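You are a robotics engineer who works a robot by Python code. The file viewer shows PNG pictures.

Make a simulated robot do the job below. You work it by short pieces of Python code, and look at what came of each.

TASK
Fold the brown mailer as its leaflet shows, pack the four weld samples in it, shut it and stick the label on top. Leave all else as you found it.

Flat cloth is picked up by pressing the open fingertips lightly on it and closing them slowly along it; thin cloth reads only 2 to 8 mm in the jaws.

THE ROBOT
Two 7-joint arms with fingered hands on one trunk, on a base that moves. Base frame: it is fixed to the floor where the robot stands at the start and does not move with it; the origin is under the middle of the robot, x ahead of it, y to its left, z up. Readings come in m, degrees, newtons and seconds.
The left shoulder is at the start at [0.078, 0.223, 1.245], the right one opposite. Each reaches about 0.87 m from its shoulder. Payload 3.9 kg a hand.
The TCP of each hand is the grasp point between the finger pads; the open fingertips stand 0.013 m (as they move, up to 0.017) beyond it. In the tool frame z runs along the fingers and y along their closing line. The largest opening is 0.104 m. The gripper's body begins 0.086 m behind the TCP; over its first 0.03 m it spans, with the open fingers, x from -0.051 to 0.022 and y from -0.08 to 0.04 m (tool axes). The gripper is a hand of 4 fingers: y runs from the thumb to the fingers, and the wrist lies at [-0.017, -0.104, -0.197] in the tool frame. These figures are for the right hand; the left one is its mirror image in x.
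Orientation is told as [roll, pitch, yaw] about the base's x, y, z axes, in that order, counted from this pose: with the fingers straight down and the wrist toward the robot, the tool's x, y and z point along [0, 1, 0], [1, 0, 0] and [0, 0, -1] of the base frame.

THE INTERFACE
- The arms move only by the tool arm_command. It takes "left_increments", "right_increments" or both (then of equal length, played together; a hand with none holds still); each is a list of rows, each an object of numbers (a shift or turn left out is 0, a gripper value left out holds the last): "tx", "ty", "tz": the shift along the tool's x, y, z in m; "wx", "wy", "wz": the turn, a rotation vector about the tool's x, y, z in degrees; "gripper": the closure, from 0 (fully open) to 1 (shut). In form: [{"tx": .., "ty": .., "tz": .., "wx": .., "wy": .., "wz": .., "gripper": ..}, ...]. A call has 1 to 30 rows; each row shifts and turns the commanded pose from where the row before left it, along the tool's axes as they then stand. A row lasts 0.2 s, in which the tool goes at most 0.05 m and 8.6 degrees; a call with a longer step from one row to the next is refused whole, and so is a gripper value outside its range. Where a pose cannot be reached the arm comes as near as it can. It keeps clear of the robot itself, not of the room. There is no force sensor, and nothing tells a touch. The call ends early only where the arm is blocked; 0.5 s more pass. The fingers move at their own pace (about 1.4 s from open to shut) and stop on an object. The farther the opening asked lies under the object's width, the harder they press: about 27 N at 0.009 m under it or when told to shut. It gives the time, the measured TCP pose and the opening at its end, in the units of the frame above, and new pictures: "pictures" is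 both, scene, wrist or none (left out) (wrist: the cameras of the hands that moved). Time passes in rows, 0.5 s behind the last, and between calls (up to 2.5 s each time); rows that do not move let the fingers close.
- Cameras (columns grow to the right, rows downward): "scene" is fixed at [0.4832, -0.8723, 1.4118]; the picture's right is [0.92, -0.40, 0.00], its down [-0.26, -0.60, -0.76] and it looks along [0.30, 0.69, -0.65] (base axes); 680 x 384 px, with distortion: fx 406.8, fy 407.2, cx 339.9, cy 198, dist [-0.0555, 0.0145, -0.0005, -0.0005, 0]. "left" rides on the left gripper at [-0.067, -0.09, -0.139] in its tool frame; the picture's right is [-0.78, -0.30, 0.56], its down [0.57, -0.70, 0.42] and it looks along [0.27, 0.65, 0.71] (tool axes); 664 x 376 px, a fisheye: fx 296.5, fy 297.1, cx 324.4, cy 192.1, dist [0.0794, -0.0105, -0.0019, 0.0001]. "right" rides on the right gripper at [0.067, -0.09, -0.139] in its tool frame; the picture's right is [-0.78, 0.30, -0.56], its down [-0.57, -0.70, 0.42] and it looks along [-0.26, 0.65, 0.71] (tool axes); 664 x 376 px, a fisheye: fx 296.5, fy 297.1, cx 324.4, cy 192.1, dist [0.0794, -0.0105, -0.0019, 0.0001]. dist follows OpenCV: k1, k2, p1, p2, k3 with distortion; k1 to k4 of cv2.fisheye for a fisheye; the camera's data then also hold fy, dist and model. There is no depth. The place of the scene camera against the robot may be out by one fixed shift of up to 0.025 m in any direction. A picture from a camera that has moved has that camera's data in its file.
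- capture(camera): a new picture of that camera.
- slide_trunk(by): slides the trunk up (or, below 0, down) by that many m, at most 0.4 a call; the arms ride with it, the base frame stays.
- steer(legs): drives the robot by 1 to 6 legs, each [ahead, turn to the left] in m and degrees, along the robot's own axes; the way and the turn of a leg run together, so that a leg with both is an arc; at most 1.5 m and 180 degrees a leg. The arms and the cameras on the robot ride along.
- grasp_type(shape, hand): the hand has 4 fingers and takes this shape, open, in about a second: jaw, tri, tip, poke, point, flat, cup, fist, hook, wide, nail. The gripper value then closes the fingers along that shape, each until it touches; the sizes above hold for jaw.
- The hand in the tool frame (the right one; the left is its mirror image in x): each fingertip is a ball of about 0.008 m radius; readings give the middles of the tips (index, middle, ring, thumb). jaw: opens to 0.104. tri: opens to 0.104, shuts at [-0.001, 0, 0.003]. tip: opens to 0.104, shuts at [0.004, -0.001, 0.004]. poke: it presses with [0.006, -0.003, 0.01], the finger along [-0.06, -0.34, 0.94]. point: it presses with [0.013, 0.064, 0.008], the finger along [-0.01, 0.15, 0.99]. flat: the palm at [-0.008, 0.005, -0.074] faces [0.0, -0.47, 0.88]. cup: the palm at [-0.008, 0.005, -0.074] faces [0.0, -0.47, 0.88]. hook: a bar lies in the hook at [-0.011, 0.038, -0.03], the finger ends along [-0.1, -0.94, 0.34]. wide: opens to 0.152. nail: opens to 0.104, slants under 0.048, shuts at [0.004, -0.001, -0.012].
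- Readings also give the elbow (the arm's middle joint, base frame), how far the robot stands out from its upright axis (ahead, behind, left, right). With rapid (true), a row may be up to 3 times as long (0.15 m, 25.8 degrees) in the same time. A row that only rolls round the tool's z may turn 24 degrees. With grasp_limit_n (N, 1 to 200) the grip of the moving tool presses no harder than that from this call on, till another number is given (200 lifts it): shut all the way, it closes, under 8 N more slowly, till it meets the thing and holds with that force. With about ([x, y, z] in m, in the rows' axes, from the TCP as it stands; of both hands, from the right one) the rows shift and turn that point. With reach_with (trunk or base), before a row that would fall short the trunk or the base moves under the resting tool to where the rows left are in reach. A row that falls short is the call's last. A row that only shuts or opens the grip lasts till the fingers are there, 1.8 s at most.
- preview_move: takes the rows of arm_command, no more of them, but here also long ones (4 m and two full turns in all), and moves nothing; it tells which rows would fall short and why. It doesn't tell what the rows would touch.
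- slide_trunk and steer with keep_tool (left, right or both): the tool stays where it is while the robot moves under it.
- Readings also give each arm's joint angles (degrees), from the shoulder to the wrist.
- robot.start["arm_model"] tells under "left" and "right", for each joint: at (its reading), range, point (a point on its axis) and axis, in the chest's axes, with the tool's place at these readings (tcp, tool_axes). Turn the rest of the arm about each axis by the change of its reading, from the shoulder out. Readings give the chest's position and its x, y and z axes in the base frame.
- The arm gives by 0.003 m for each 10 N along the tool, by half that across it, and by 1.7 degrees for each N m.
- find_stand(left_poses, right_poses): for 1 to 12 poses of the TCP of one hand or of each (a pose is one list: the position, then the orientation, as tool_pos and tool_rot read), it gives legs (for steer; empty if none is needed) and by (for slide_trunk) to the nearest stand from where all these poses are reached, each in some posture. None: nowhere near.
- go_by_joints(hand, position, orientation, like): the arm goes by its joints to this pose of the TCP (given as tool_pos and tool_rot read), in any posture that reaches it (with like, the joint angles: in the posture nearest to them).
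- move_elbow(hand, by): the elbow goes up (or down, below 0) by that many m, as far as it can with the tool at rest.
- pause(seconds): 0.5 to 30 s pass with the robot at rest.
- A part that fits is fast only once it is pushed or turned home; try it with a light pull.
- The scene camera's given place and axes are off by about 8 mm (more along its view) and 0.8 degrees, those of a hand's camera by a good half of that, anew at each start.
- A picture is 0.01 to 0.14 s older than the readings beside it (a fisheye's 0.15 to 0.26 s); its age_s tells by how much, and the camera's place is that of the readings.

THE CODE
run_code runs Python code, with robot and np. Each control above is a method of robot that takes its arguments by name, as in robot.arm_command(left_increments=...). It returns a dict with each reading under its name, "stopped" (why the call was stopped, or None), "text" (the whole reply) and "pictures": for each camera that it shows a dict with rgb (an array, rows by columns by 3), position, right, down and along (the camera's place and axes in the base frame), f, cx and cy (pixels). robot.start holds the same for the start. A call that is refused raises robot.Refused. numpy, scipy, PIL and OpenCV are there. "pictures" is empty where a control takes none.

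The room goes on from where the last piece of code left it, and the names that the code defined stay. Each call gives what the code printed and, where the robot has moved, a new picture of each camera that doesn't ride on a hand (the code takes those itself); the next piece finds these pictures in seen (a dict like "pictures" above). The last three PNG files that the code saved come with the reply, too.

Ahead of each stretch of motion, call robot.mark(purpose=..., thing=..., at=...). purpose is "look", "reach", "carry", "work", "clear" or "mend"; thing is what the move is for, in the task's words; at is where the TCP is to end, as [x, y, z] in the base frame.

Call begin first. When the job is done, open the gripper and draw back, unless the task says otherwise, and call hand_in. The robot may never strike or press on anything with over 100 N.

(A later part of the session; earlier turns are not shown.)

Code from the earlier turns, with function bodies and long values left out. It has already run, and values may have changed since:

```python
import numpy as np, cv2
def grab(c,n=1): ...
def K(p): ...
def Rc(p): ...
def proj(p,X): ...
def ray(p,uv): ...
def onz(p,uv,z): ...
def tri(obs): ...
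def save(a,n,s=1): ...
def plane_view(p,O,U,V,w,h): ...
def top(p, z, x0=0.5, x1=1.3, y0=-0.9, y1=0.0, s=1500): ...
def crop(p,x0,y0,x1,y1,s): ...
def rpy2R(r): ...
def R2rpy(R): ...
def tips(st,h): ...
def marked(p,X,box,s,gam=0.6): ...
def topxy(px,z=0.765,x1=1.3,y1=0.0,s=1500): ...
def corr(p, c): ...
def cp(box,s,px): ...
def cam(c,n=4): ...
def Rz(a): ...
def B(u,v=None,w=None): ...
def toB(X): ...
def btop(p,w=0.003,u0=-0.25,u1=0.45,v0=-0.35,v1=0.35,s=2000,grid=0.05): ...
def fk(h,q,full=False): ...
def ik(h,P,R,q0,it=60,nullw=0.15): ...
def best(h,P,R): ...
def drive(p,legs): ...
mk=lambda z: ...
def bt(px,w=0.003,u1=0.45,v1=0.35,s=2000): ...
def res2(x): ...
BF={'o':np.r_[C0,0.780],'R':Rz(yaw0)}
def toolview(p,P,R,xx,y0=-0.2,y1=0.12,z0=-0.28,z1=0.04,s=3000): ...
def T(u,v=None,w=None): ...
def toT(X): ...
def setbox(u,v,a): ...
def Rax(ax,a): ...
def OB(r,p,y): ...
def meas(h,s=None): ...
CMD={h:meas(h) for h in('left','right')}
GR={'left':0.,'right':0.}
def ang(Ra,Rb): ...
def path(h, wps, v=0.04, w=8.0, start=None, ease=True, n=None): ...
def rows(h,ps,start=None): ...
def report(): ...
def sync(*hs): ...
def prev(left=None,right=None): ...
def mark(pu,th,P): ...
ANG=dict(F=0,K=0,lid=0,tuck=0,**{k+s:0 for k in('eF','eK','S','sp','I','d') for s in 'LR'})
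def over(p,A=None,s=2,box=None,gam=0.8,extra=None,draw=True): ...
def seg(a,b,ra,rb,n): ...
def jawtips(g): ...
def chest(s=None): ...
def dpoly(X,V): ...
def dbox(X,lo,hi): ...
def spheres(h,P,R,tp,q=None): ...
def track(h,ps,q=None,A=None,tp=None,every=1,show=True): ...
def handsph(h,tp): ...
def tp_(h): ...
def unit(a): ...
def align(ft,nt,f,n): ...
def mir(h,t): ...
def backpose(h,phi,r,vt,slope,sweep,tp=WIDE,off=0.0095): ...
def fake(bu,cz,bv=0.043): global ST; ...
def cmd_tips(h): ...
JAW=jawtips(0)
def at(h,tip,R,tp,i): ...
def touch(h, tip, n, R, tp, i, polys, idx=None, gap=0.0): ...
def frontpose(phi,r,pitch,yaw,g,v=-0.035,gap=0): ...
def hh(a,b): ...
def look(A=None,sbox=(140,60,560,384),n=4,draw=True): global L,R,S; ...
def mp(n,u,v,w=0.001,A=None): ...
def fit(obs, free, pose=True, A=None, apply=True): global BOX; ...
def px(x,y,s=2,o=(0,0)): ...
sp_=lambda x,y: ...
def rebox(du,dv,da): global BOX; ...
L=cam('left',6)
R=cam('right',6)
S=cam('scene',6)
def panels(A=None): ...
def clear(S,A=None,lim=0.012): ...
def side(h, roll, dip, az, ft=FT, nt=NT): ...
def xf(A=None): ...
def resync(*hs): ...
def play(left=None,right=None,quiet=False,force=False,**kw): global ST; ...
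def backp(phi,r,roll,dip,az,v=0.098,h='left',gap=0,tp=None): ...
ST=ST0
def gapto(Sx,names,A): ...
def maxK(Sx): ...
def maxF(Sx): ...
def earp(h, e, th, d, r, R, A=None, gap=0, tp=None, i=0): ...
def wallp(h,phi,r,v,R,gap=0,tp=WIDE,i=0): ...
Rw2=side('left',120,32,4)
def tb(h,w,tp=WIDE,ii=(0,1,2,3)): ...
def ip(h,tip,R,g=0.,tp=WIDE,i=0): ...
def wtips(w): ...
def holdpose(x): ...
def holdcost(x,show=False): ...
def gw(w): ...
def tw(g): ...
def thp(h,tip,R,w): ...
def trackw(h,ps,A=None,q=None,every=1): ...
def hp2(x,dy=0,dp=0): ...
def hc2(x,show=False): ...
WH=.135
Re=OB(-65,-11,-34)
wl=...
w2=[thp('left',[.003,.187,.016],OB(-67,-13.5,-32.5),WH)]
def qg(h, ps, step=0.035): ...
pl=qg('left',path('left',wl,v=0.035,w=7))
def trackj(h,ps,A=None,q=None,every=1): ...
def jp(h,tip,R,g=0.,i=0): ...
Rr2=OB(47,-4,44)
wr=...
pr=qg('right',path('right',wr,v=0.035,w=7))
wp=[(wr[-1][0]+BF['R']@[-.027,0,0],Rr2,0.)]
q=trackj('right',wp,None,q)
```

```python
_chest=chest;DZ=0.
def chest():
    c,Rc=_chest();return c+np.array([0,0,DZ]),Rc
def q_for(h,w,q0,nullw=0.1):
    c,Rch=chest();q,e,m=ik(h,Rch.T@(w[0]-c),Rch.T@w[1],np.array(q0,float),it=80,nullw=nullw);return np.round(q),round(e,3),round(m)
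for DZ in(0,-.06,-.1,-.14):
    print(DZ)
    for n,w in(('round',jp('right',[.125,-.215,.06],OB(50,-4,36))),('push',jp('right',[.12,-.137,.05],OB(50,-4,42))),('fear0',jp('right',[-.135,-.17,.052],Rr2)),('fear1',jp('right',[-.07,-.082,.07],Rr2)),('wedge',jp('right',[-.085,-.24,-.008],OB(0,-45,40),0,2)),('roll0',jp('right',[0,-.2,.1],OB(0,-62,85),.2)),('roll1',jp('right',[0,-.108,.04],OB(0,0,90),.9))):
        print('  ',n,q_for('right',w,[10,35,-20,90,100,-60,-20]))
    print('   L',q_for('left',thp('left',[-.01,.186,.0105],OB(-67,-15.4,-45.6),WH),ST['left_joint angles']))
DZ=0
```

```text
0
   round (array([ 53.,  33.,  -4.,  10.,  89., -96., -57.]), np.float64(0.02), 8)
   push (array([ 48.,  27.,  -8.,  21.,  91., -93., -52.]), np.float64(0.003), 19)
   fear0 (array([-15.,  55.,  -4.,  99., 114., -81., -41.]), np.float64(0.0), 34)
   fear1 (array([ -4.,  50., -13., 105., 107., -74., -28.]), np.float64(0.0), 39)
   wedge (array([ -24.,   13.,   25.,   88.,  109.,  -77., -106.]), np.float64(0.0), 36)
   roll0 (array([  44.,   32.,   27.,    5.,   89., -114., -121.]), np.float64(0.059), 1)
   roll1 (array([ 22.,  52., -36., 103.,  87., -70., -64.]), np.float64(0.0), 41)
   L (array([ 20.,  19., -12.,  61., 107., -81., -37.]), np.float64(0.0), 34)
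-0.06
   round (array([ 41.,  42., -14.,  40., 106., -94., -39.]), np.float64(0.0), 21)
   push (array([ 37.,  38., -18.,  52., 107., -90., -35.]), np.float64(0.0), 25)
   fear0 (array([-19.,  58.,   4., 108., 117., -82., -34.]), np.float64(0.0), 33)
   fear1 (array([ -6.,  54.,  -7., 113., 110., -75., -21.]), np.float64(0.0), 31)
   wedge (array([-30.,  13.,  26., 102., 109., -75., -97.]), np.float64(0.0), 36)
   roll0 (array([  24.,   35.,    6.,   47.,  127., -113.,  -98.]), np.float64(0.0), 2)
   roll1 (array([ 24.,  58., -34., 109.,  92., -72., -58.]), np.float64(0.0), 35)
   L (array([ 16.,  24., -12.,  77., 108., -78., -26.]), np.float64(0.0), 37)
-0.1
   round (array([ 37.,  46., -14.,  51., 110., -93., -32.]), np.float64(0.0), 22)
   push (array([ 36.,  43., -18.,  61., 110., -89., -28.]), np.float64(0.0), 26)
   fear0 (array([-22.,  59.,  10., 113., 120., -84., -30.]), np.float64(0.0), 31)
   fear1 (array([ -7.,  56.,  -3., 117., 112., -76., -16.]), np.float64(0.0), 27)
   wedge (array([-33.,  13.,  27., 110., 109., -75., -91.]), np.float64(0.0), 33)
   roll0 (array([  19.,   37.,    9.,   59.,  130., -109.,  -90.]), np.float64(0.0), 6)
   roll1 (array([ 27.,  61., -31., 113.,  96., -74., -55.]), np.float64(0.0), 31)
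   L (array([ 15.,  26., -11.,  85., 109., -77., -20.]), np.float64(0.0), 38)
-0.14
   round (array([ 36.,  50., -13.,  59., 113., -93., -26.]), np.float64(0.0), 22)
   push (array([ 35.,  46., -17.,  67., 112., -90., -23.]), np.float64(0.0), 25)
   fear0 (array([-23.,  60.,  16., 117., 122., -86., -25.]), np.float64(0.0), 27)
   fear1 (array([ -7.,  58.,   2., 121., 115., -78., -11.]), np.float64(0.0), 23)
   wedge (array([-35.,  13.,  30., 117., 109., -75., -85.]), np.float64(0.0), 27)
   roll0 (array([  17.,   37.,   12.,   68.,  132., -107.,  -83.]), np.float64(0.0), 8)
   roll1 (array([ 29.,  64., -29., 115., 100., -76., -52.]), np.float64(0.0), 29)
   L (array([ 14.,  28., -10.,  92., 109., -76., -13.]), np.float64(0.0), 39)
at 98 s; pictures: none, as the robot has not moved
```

```python
old={h:CMD[h] for h in CMD}
mark('reach','right back ear of the mailer',wr[-1][0])
ST=robot.slide_trunk(by=-0.10,keep_tool='both')
print(ST['text'])
for h in CMD: print(h,np.round((meas(h)[0]-old[h][0])*1000,1),ang(meas(h)[1],old[h][1]))
```

```text
t: 100.3
left_tool_pos: [0.6715, -0.3126, 0.8125]
left_tool_rot: [-66.8, -13.5, -19.3]
left_gripper_width: 0.1358
left_shape: wide
left_fingertips: [[-0.0136, 0.0747, -0.0064], [0.0107, 0.0758, -0.0062], [0.0361, 0.0745, -0.0101], [-0.0011, -0.0761, -0.0069]]
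left_joint angles: [11.2, 35.3, -16.4, 92.0, 114.1, -58.5, -15.9]
left_elbow: [0.2795, -0.0706, 0.919]
right_tool_pos: [0.6241, -0.4817, 0.7984]
right_tool_rot: [0.6, -17.1, 14.4]
right_gripper_width: 0.0069
right_shape: jaw
right_fingertips: [[0.0076, 0.011, 0.0032], [-0.0104, 0.0085, 0.0035], [-0.0302, 0.0093, -0.0002], [0.0011, -0.0093, 0.0017]]
right_joint angles: [-6.9, 32.3, -49.0, 128.7, -27.0, -63.7, 56.2]
right_elbow: [0.2802, -0.8132, 0.8904]
trunk travel left (down, up): [-0.597, 0.343]
robot x, y, heading: [0.1741, -0.4674, 7.7]
stands out: [0.61, 0.24, 0.456, 0.434]
chest position: [0.1766, -0.4677, 1.1471]
chest axes: [[0.9903, 0.1386, 0.0008], [-0.1386, 0.9903, -0.0005], [-0.0009, 0.0004, 1.0]]
left [1.  0.1 1.6] 0.2225773908758166
right [ 2.8  4.7 14.2] 1.2910765251252583
at 100 s; pictures: scene
```

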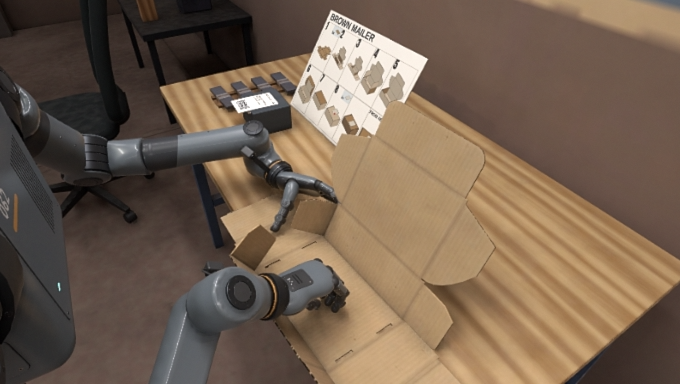

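```python
resync()
for h in CMD: print(h,np.round((CMD[h][0]-old[h][0])*1000,1),ang(CMD[h][1],old[h][1]))
Rr2=OB(48,-4,42)
wr=[(meas('right')[0]+[0,0,.016],CMD['right'][1],.97,.02),jp('right',[.015,-.075,.065],OB(5,-6,18),.75),jp('right',[.055,-.18,.068],OB(24,-2,32),.25),jp('right',[.112,-.22,.062],OB(42,-3,37),0),jp('right',[.134,-.19,.058],OB(48,-4,39),0),(*earp('right','eKR',0,.018,.06,Rr2,None,.004,JAW),0.)]
pr=qg('right',path('right',wr,v=0.035,w=7))
q=trackj('right',pr)
wp=[(wr[-1][0]+BF['R']@[-.027,0,0],Rr2,0.)]
q=trackj('right',wp,None,q)
t=prev(None,pr+wp)
```

```text
left resync: cmd-meas mm [-1.1 -0.4 -1.3] tip res 0.8
right resync: cmd-meas mm [ -2.4  -3.7 -14.7] tip res 1.1
left [-0.1 -0.3  0.3] 0.2225773908758166
right [ 0.3  1.  -0.5] 1.2910765251252583
0 [[-0.014, -0.006, 0.014], [-0.014, -0.043, 0.017], [-0.033, -0.014, 0.009]] [ -8.  32. -49. 128. -28. -63.  56.] e0.000 m15 floor:-1(#46) table:1(#46)
1 [[-0.012, -0.005, 0.032], [-0.012, -0.043, 0.035], [-0.031, -0.013, 0.027]] [ -7.  31. -48. 131. -26. -66.  54.] e0.000 m13 
2 [[-0.005, -0.014, 0.046], [-0.002, -0.052, 0.049], [-0.03, -0.024, 0.041]] [ -5.  34. -44. 135. -13. -67.  47.] e0.000 m9 
3 [[0.004, -0.039, 0.058], [0.011, -0.077, 0.06], [-0.027, -0.053, 0.053]] [ -3.  41. -36. 138.   5. -67.  40.] e0.000 m6 
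4 [[0.013, -0.068, 0.065], [0.024, -0.106, 0.066], [-0.024, -0.088, 0.061]] [ -1.  48. -28. 138.  24. -64.  33.] e0.000 m6 
5 [[0.023, -0.095, 0.066], [0.037, -0.133, 0.063], [-0.023, -0.122, 0.062]] [ -1.  55. -20. 135.  43. -59.  24.] e0.000 m9 
6 [[0.033, -0.127, 0.066], [0.05, -0.165, 0.06], [-0.024, -0.163, 0.062]] [ -1.  60. -13. 129.  63. -56.  13.] e0.000 m14 
7 [[0.043, -0.157, 0.067], [0.063, -0.194, 0.057], [-0.023, -0.204, 0.062]] [  1.  64.  -9. 120.  83. -57.  -0.] e0.000 m23 
8 [[0.055, -0.18, 0.068], [0.078, -0.215, 0.054], [-0.019, -0.239, 0.063]] [  6.  63.  -9. 110.  95. -64. -12.] e0.000 m34 
9 [[0.072, -0.2, 0.067], [0.095, -0.234, 0.048], [-0.008, -0.266, 0.06]] [ 13.  60.  -9.  96. 103. -72. -19.] e0.000 m43 
10 [[0.094, -0.216, 0.064], [0.118, -0.247, 0.04], [0.009, -0.29, 0.055]] [ 22.  56. -12.  80. 108. -81. -26.] e0.000 m34 
11 [[0.116, -0.219, 0.061], [0.14, -0.247, 0.032], [0.027, -0.3, 0.049]] [ 32.  50. -15.  63. 109. -88. -31.] e0.000 m26 
12 [[0.134, -0.188, 0.058], [0.157, -0.213, 0.026], [0.048, -0.271, 0.042]] [ 40.  44. -17.  51. 109. -92. -33.] e0.000 m23 
13 [[0.13, -0.155, 0.053], [0.154, -0.18, 0.021], [0.046, -0.241, 0.038]] [ 37.  43. -18.  57. 109. -90. -31.] e0.000 m25 eKR:12(#5)
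14 [[0.12, -0.137, 0.051], [0.145, -0.161, 0.019], [0.039, -0.224, 0.036]] [ 35.  44. -18.  63. 109. -88. -29.] e0.000 m27 eKR:3(#4) table:11(#33)
0 [[0.093, -0.137, 0.051], [0.118, -0.161, 0.019], [0.012, -0.224, 0.036]] [ 28.  47. -17.  72. 111. -86. -26.] e0.000 m28 K:11(#7) eKR:-1(#20) table:11(#33)
16 rows: every row is in reach
right fingertips at the last pose, as now bent (base frame): [[0.738, -0.618, 0.825], [0.749, -0.626, 0.81], [0.762, -0.634, 0.799], [0.733, -0.637, 0.82]]
at 100 s; pictures: scene
```

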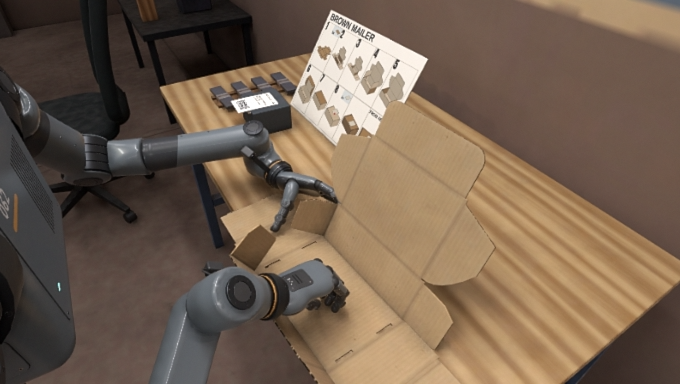

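```python
CMD.update(old)
Rr3=OB(54,-4,44)
wr=[(meas('right')[0]+[0,0,.016],CMD['right'][1],.97,.02),jp('right',[.015,-.075,.062],OB(6,-8,18),.75),jp('right',[.055,-.18,.066],OB(25,-3,32),.25),jp('right',[.112,-.22,.062],OB(43,-3,37),0),jp('right',[.134,-.185,.058],OB(51,-4,40),0),jp('right',[.128,-.116,.054],Rr3,0)]
pr=qg('right',path('right',wr,v=0.035,w=7))
trackj('right',pr,every=4)
w0=wallp('right',66,.054,-.114,Rr3,0,JAW);print(tb('right',w0,JAW),clear(spheres('right',w0[0],w0[1],JAW)))
wp=[(w0[0]+BF['R']@[-.025,0,0],Rr3,0.)]
mark('reach','back wall of the mailer',wr[-1][0]);play(None,pr,quiet=True)
mark('work','mailer blank, nudged to the table edge',wp[0][0]);play(None,path('right',wp,v=0.009))
look()
```

```text
0 [[-0.014, -0.006, 0.014], [-0.015, -0.044, 0.018], [-0.034, -0.014, 0.01]] [ -7.  32. -49. 129. -27. -65.  55.] e0.000 m15 floor:0(#46) table:2(#46)
4 [[0.015, -0.075, 0.062], [0.027, -0.113, 0.062], [-0.023, -0.096, 0.057]] [ -3.  51. -25. 137.  28. -59.  31.] e0.000 m7 
8 [[0.061, -0.188, 0.066], [0.084, -0.222, 0.049], [-0.015, -0.249, 0.059]] [  9.  63. -10. 104. 102. -65. -16.] e0.000 m40 
12 [[0.134, -0.171, 0.057], [0.157, -0.194, 0.022], [0.05, -0.257, 0.041]] [ 43.  41. -19.  45. 110. -95. -34.] e0.000 m20 
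14 [[0.128, -0.116, 0.054], [0.151, -0.136, 0.018], [0.049, -0.206, 0.038]] [ 41.  39. -20.  52. 111. -93. -30.] e0.000 m22 eKR:12(#5) table:10(#33)
[[0.111, -0.114, 0.048], [0.121, -0.123, 0.03], [0.134, -0.134, 0.013], [0.032, -0.204, 0.032]] K:0(#7) eKR:-2(#3) dR:8(#3) table:5(#33)
left B [0.0628 0.1407 0.031 ] err mm [ 0.7 -0.7  0.1] deg 0.1 w 0.1355 q [11.2, 35.3, -16.4, 92.2, 114.1, -58.5, -15.8]
right B [ 0.0501 -0.1615  0.0363] err mm [-0.5  1.1 -0.6] deg 0.2 w 0.1013 q [29.5, 42.5, -16.2, 69.1, 111.6, -90.2, -24.5]
at 105 s; pictures: scene, l.png, r.png, s.png
```

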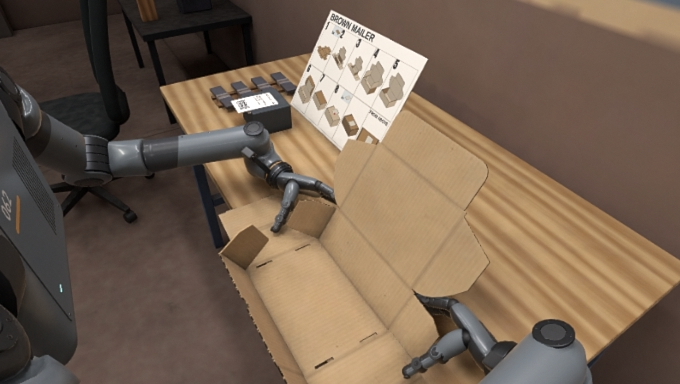

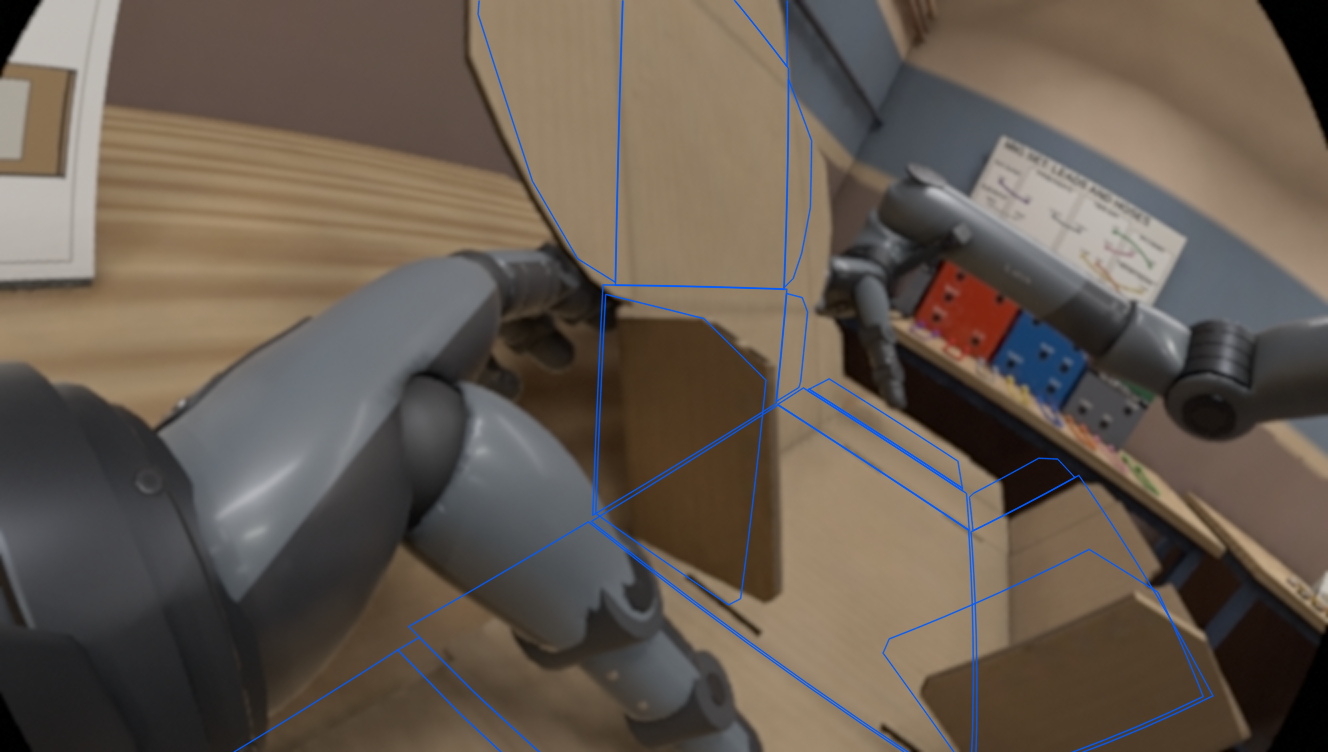

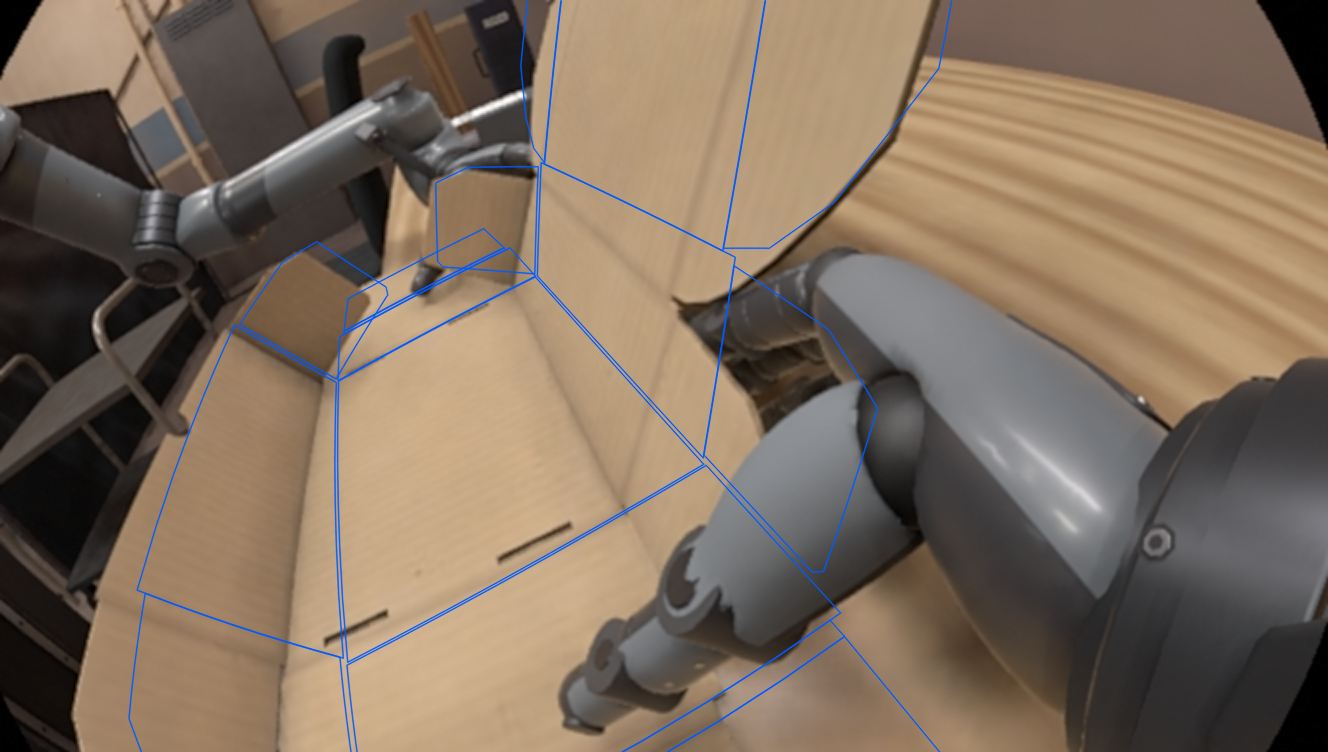

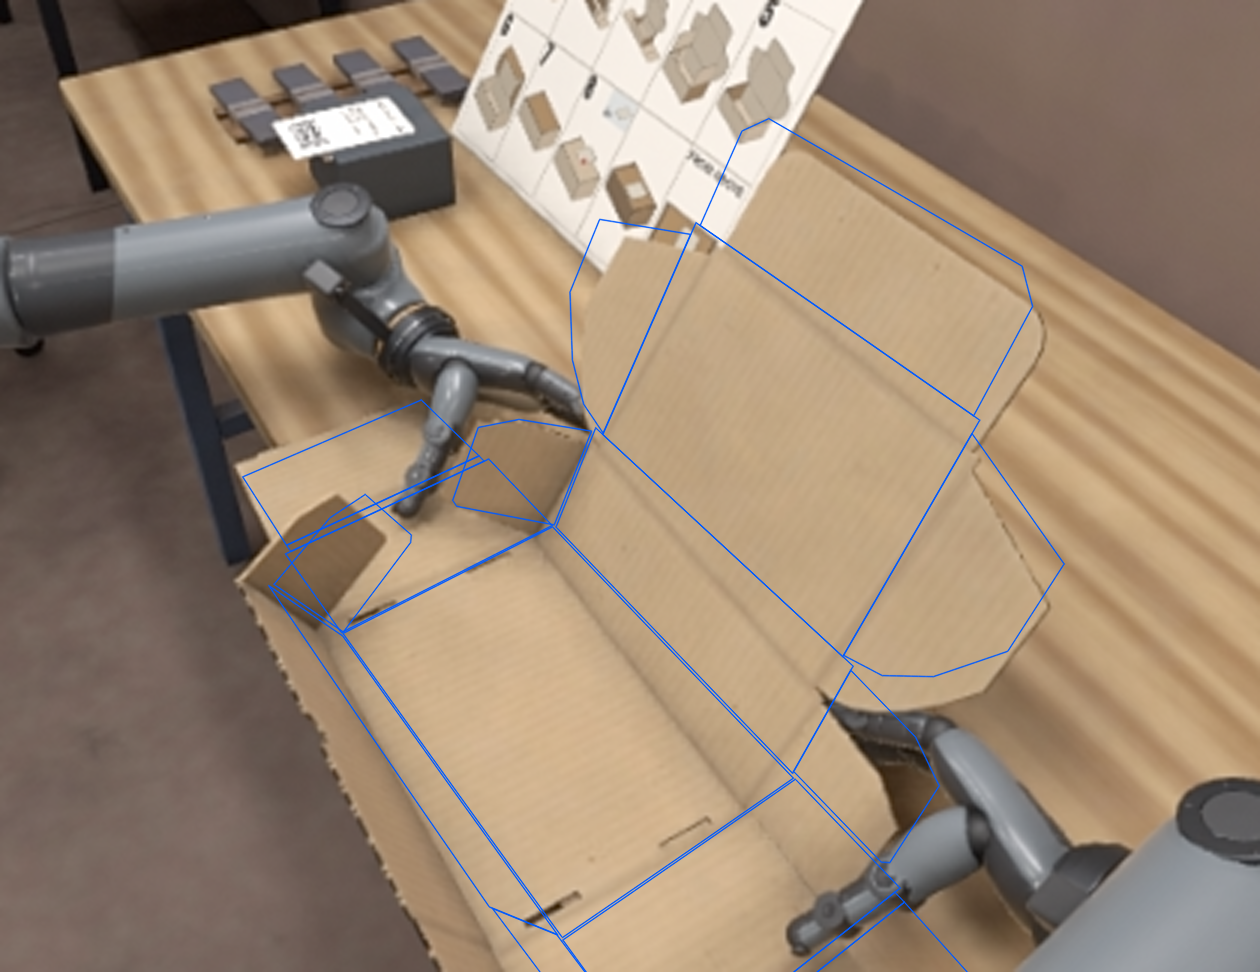

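```python
obs=[(S,sp_(526,923),'floor',-.0585,-.1167),(S,sp_(578,894),'floor',-.0255,-.1167),(S,sp_(661,845),'floor',.0255,-.1167),(S,sp_(709,819),'floor',.0585,-.1167),
(S,sp_(350,622),'floor',-.0585,.1167),(S,sp_(395,604),'floor',-.0255,.1167),(S,sp_(467,572),'floor',.0255,.1167),(S,sp_(511,553),'floor',.0585,.1167),
(R,px(325,642),'floor',-.0585,-.1167),(R,px(387,613),'floor',-.0255,-.1167),(R,px(499,560),'floor',.0255,-.1167),(R,px(571,525),'floor',.0585,-.1167),(R,px(449,322),'floor',.0255,.1167),(R,px(487,306),'floor',.0585,.1167),
(L,px(688,577),'floor',.0585,.1167),(L,px(760,633),'floor',.0255,.1167),
(S,sp_(975,455),'lid',.316,-.112),(S,sp_(717,250),'lid',.316,.112),(S,sp_(821,691),'lid',.162,-.112),(R,px(674,298),'lid',.162,-.112),(L,px(622,298),'lid',.162,.112),(S,sp_(238,579),'F',-.162,.119),(R,px(229,330),'F',-.162,.119),(R,px(98,598),'F',-.162,-.119),(L,px(1247,736),'F',-.162,.119),
(S,sp_(337,495),'eFL',-.144,.194),(L,px(1136,592),'eFL',-.144,.194),(L,px(768,601),'eKL',.083,.193),(R,px(762,430),'eKR',.144,-.194)]
fit(obs,['K','lid','F','eFL','eKL','eKR'])
save(over(R),'r.png');save(over(L),'l.png')
for s in(-.293,-.25,-.206,.206,.293): print(s,np.round(toT(B([-.075,s,0])),3))
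print(tb('left',meas('left'),tp_('left')) if False else [np.round(toB(t),3) for t in tips(ST,'left')],[np.round(toB(t),3) for t in tips(ST,'right')])
```

```text
box [-0.1547 -0.0223  0.4236] {'K': 54.7, 'lid': 2.0, 'F': 63.9, 'eFL': 77.0, 'eKL': 60.9, 'eKR': 12.0} res [ 2.3 -0.3  2.8 -1.2  1.4 -0.6  1.6 -1.6 -0.8  0.9 -0.2 -0.1 -1.   0.  -1.2 -0.2  1.9 -1.1  4.  -2.3  3.3 -3.   4.6 -4.4 -1.2 -0.2  0.4 -2.3 -3.3  3.1 -1.1
  5.4  1.7 -1.2 -0.6 -2.  -0.3 -3.5  7.9 -3.8 -3.   5.9 -0.5  1.3 -5.  -1.1 -2.2 -3.6  3.7  0.2  0.5  0.5 -0.4  0.4  1.   2.3 -2.5 19.9]
-0.293 [-0.228 -0.316  0.   ]
-0.25 [-0.228 -0.273  0.   ]
-0.206 [-0.228 -0.229  0.   ]
0.206 [-0.231  0.183  0.   ]
0.293 [-0.232  0.27   0.   ]
[array([0.139, 0.107, 0.063]), array([0.149, 0.111, 0.041]), array([0.159, 0.121, 0.02 ]), array([0.016, 0.181, 0.017])] [array([ 0.115, -0.114,  0.047]), array([ 0.126, -0.12 ,  0.029]), array([ 0.14 , -0.132,  0.011]), array([ 0.041, -0.208,  0.031])]
at 105 s; pictures: r.png, l.png
```

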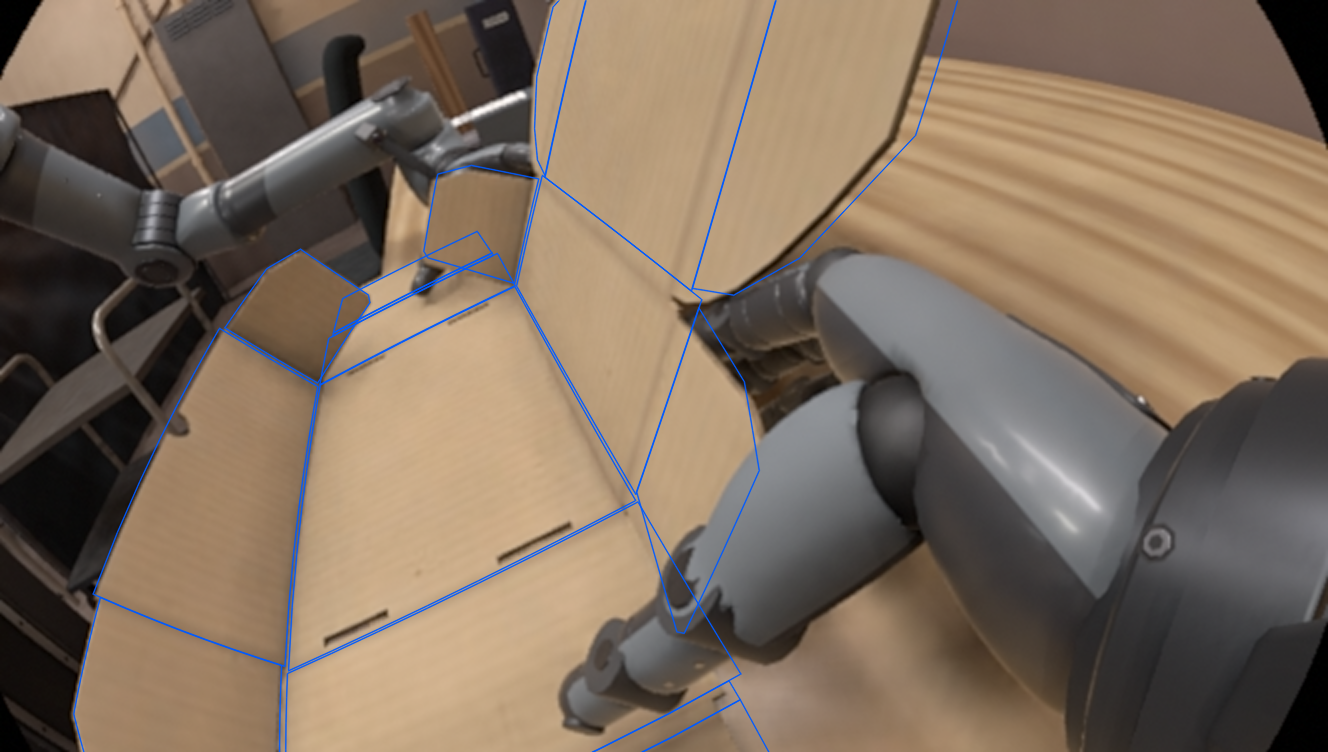

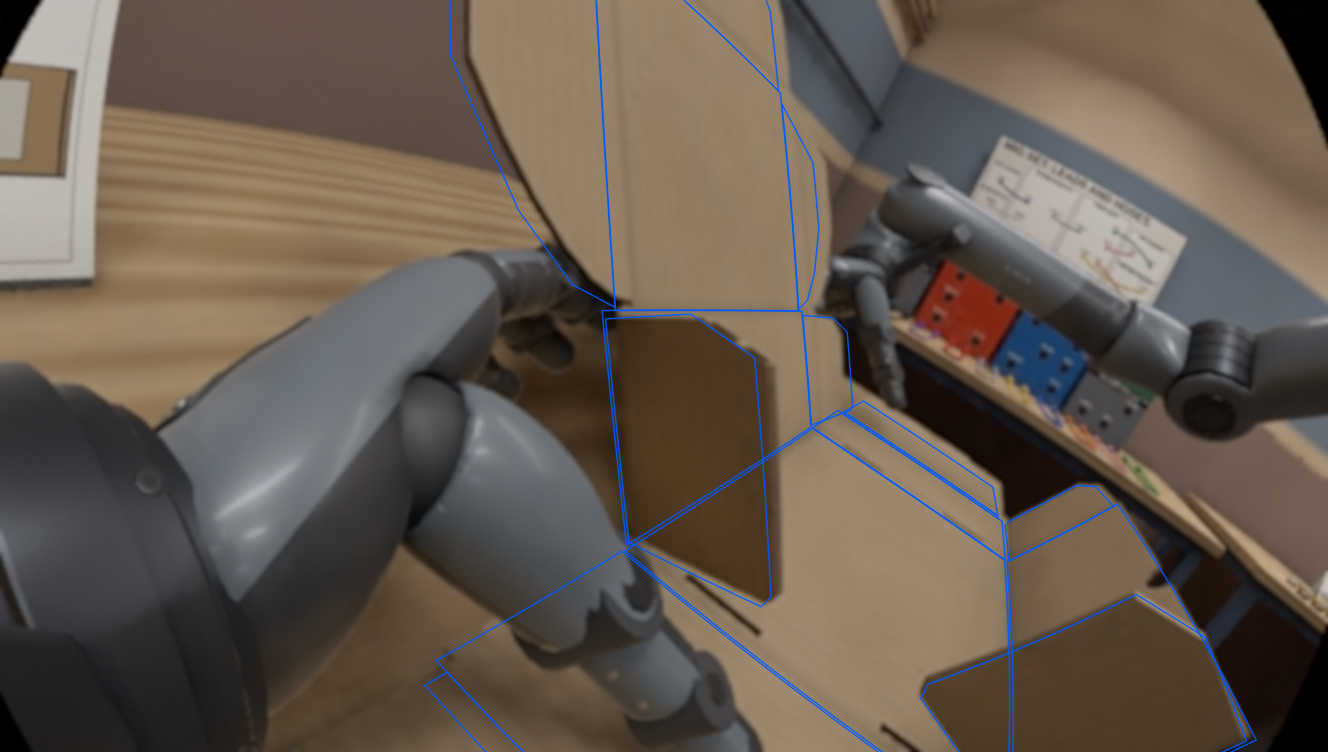

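```python
fit(obs[:-1]+[(R,px(748,395),'eKR',.156,-.17)][:0],['K','lid','F','eFL','eKL'])
ANG['eKR']=15
print([np.round(toB(t),3) for t in tips(ST,'left')],[np.round(toB(t),3) for t in tips(ST,'right')])
print(clear(spheres('right',*meas('right'),tp_('right'))),'|',clear(spheres('left',*meas('left'),tp_('left'))))
save(over(R),'r.png')
def Lhold(yaw,h=.0105,u=0.0,v=.184,p=-15.4): return thp('left',[u,v,h],OB(-67,p,yaw),WH)
for k,y in((66,-32),(70,-35),(74,-37),(87,-46)): trackw('left',[Lhold(y)],{'K':k})
```

```text
box [-0.1553 -0.0239 -0.905 ] {'K': 56.9, 'lid': 1.6, 'F': 63.2, 'eFL': 75.3, 'eKL': 61.9} res [ 0.5  0.9  1.3  0.3  0.5  1.4  1.   0.7  0.2  0.5  1.  -0.2  0.4  0.3  0.4  0.3 -1.3  0.5  0.6  0.2  0.1  0.7  1.8 -0.1  0.2 -0.2  2.  -2.2 -3.6 -0.3 -2.4
  2.   0.7  1.5 -0.4 -1.7 -1.2 -0.7  2.6 -0.2  2.2  4.1 -0.   0.7 -3.9 -1.5 -4.6 -2.5  2.6  1.1  0.6 -0.3 -0.8  0.5  0.2  0.5]
[array([0.137, 0.112, 0.063]), array([0.147, 0.116, 0.041]), array([0.157, 0.126, 0.02 ]), array([0.012, 0.183, 0.017])] [array([ 0.119, -0.109,  0.047]), array([ 0.129, -0.116,  0.029]), array([ 0.143, -0.127,  0.011]), array([ 0.047, -0.205,  0.031])]
K:-3(#6) lid:9(#5) eKR:-2(#5) dR:-1(#12) table:3(#33) | K:3(#6) lid:5(#7) eKL:6(#6) SL:7(#46) dL:2(#4) table:9(#46)
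0 [[0.116, 0.103, 0.062], [0.139, 0.116, 0.019], [-0.0, 0.184, 0.01]] [ 10.  32. -14.  91. 113. -65. -19.] e0.000 m50 K:-2(#6) lid:4(#6) eKL:-1(#5) SL:1(#46) spL:9(#44) IL:9(#47) dL:5(#5) table:2(#46)
0 [[0.112, 0.097, 0.062], [0.135, 0.108, 0.019], [-0.0, 0.184, 0.01]] [ 12.  32. -14.  89. 114. -68. -20.] e0.000 m47 K:-1(#5) lid:5(#5) eKL:1(#5) SL:1(#46) spL:10(#44) IL:9(#47) dL:6(#5) table:2(#46)
0 [[0.108, 0.093, 0.062], [0.132, 0.104, 0.019], [-0.0, 0.184, 0.01]] [ 13.  32. -15.  88. 114. -70. -20.] e0.000 m45 K:1(#7) lid:7(#5) eKL:4(#4) SL:1(#46) spL:10(#44) IL:9(#47) dL:8(#5) table:2(#46)
0 [[0.093, 0.078, 0.062], [0.118, 0.084, 0.019], [-0.0, 0.184, 0.01]] [ 19.  31. -18.  82. 116. -78. -23.] e0.000 m37 K:-1(#7) eKL:12(#3) SL:1(#46) spL:12(#44) table:2(#46)
at 105 s; pictures: r.png
```

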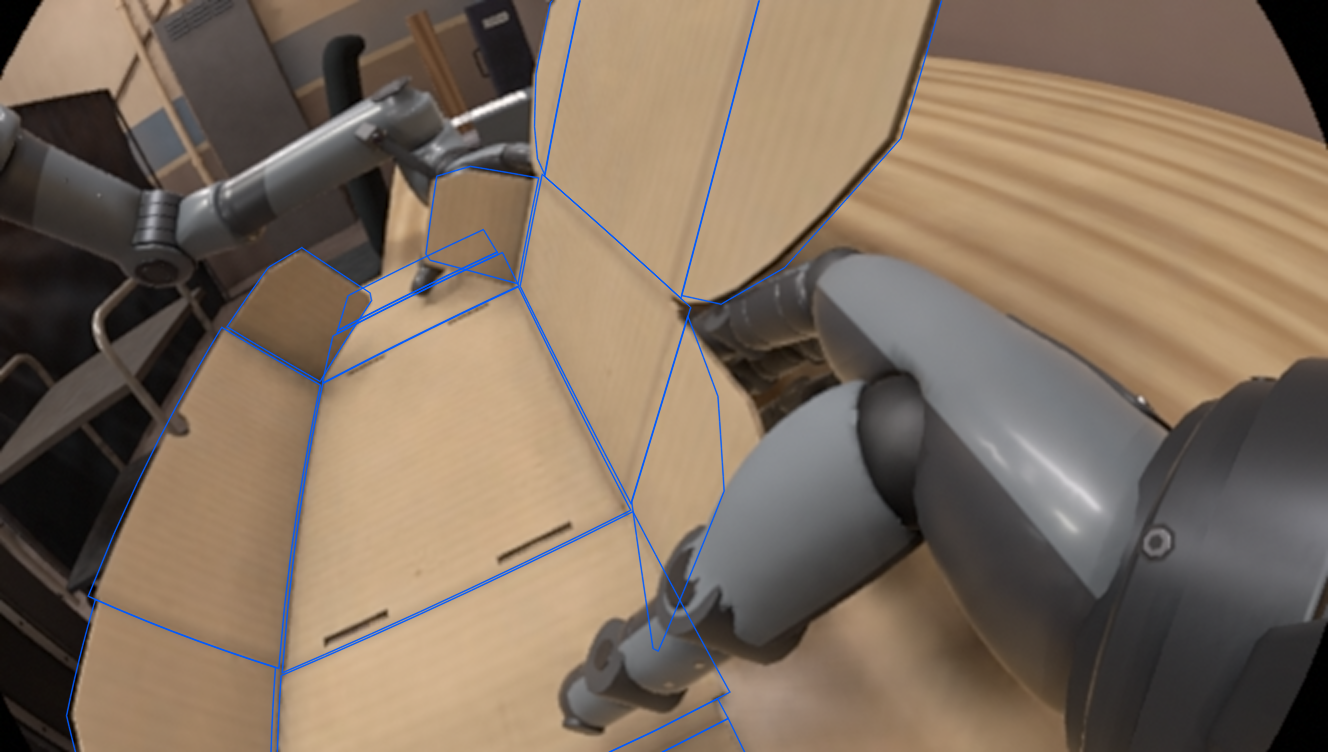

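```python
ANG['eKR']=3
def Lhold(yaw,h=.0105,u=0.012,v=.183,p=-15.4): return thp('left',[u,v,h],OB(-67,p,yaw),WH)
def Kof(w,tp=None,h='left'):
    Sx=spheres(h,w[0],w[1],wtips(WH) if tp is None else tp)[[7,20,33,6]]
    for k in np.arange(95,40,-.5):
        if (dpoly(Sx[:,:3],panels({'K':k})['K'])-Sx[:,3]-.0005).min()<0 and k<95: return k
print(R2rpy(BF['R'].T@CMD['left'][1]))
for y in(-30,-36,-40,-42,-44,-48,-52,-54): print(y,Kof(Lhold(y)),tb('left',Lhold(y),wtips(WH),(0,)))
Rr4=OB(50,-2,34)
es=[(3,.05,.06,.002,Rr3),(28,.052,.058,0,Rr2),(52,.05,.057,0,Rr2),(76,.049,.056,0,Rr2),(100,.05,.056,0,Rr4),(122,.053,.056,0,Rr4),(143,.056,.056,0,Rr4)]
we=[(*earp('right','eKR',t,d,r,Rx,{'K':72},g,JAW),0.) for t,d,r,g,Rx in es]
q=trackj('right',we,[{'K':72,'eKR':e[0]} for e in es])
```

```text
[-67.     -13.5    -27.8978]
-30 58.0 [[0.131, 0.106, 0.062]]
-36 62.5 [[0.122, 0.094, 0.062]]
-40 67.5 [[0.116, 0.087, 0.062]]
-42 70.0 [[0.112, 0.083, 0.062]]
-44 73.0 [[0.109, 0.08, 0.062]]
-48 79.5 [[0.101, 0.073, 0.062]]
-52 87.0 [[0.093, 0.067, 0.062]]
-54 91.0 [[0.089, 0.065, 0.062]]
0 [[0.107, -0.17, 0.057], [0.132, -0.188, 0.022], [0.036, -0.265, 0.041]] [ 29.  48. -14.  65. 115. -96. -28.] e0.000 m19 eKR:1(#7)
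1 [[0.083, -0.169, 0.063], [0.11, -0.191, 0.031], [0.009, -0.263, 0.048]] [ 18.  54. -11.  82. 115. -87. -25.] e0.000 m27 eKR:0(#7)
2 [[0.066, -0.157, 0.068], [0.093, -0.179, 0.035], [-0.008, -0.251, 0.052]] [ 14.  55.  -9.  89. 116. -85. -23.] e0.000 m29 eKR:-1(#7)
3 [[0.055, -0.14, 0.07], [0.081, -0.162, 0.038], [-0.02, -0.234, 0.055]] [ 11.  55.  -9.  94. 115. -83. -20.] e0.000 m32 eKR:-1(#7)
4 [[0.049, -0.12, 0.072], [0.069, -0.147, 0.039], [-0.044, -0.195, 0.061]] [ -0.  56.  -4. 109. 111. -69.  -8.] e0.000 m35 eKR:-1(#7)
5 [[0.05, -0.099, 0.072], [0.07, -0.126, 0.038], [-0.043, -0.174, 0.06]] [  0.  54.  -6. 111. 108. -68.  -5.] e0.000 m33 eKR:-1(#7)
6 [[0.053, -0.084, 0.071], [0.073, -0.111, 0.037], [-0.04, -0.159, 0.059]] [  1.  53.  -7. 112. 106. -67.  -3.] e0.000 m32 K:10(#32) eKR:0(#33)
at 105 s; pictures: none, as the robot has not moved
```

```python
pl=path('left',[Lhold(-28,.0035,p=-16)],v=0.005,ease=False);pl+=path('left',[Lhold(-43,.0035,p=-17)],w=3.5,start=pl[-1])
wa=(*earp('right','eKR',3,.045,.058,Rr3,{'K':58},.004,JAW),0.)
pr=path('right',[wa],v=0.012);pr+=[pr[-1]]*max(0,4-len(pr));pr+=path('right',[we[0]],v=0.006,start=pr[-1])
print(len(pl),len(pr))
mark('work','back wall of the mailer, held up',pl[-1][0]);play(pl,pr)
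mark('work','right back ear of the mailer',we[-1][0]);play(None,path('right',we[1:],v=0.016,w=5))
ANG.update(K=72,eKR=140,lid=0);look()
print([np.round(toB(t),4) for t in tips(ST,'left')])
```

```text
8 10
left B [0.0615 0.123  0.0288] err mm [ 0.4 -5.2  5.9] deg 2.0 w 0.1359 q [19.8, 31.3, -18.9, 80.8, 117.1, -73.1, -22.7]
right B [ 0.078  -0.2201  0.0445] err mm [ 2.1  0.8 -1.3] deg 0.1 w 0.1013 q [30.0, 46.9, -14.7, 63.5, 114.8, -95.8, -28.9]
left B [0.0602 0.1264 0.0274] err mm [-0.8 -1.7  4.5] deg 2.2 w 0.143 q [20.1, 31.8, -19.0, 81.1, 116.9, -73.5, -22.3]
right B [ 0.011  -0.1257  0.0622] err mm [1.3 0.9 0.2] deg 0.4 w 0.102 q [3.0, 56.5, -10.0, 110.9, 109.5, -64.2, -4.3]
[array([0.1112, 0.0813, 0.0608]), array([0.1223, 0.0828, 0.0398]), array([0.1347, 0.0899, 0.0184]), array([0.009 , 0.1878, 0.0092])]
at 112 s; pictures: scene, l.png, r.png, s.png
```

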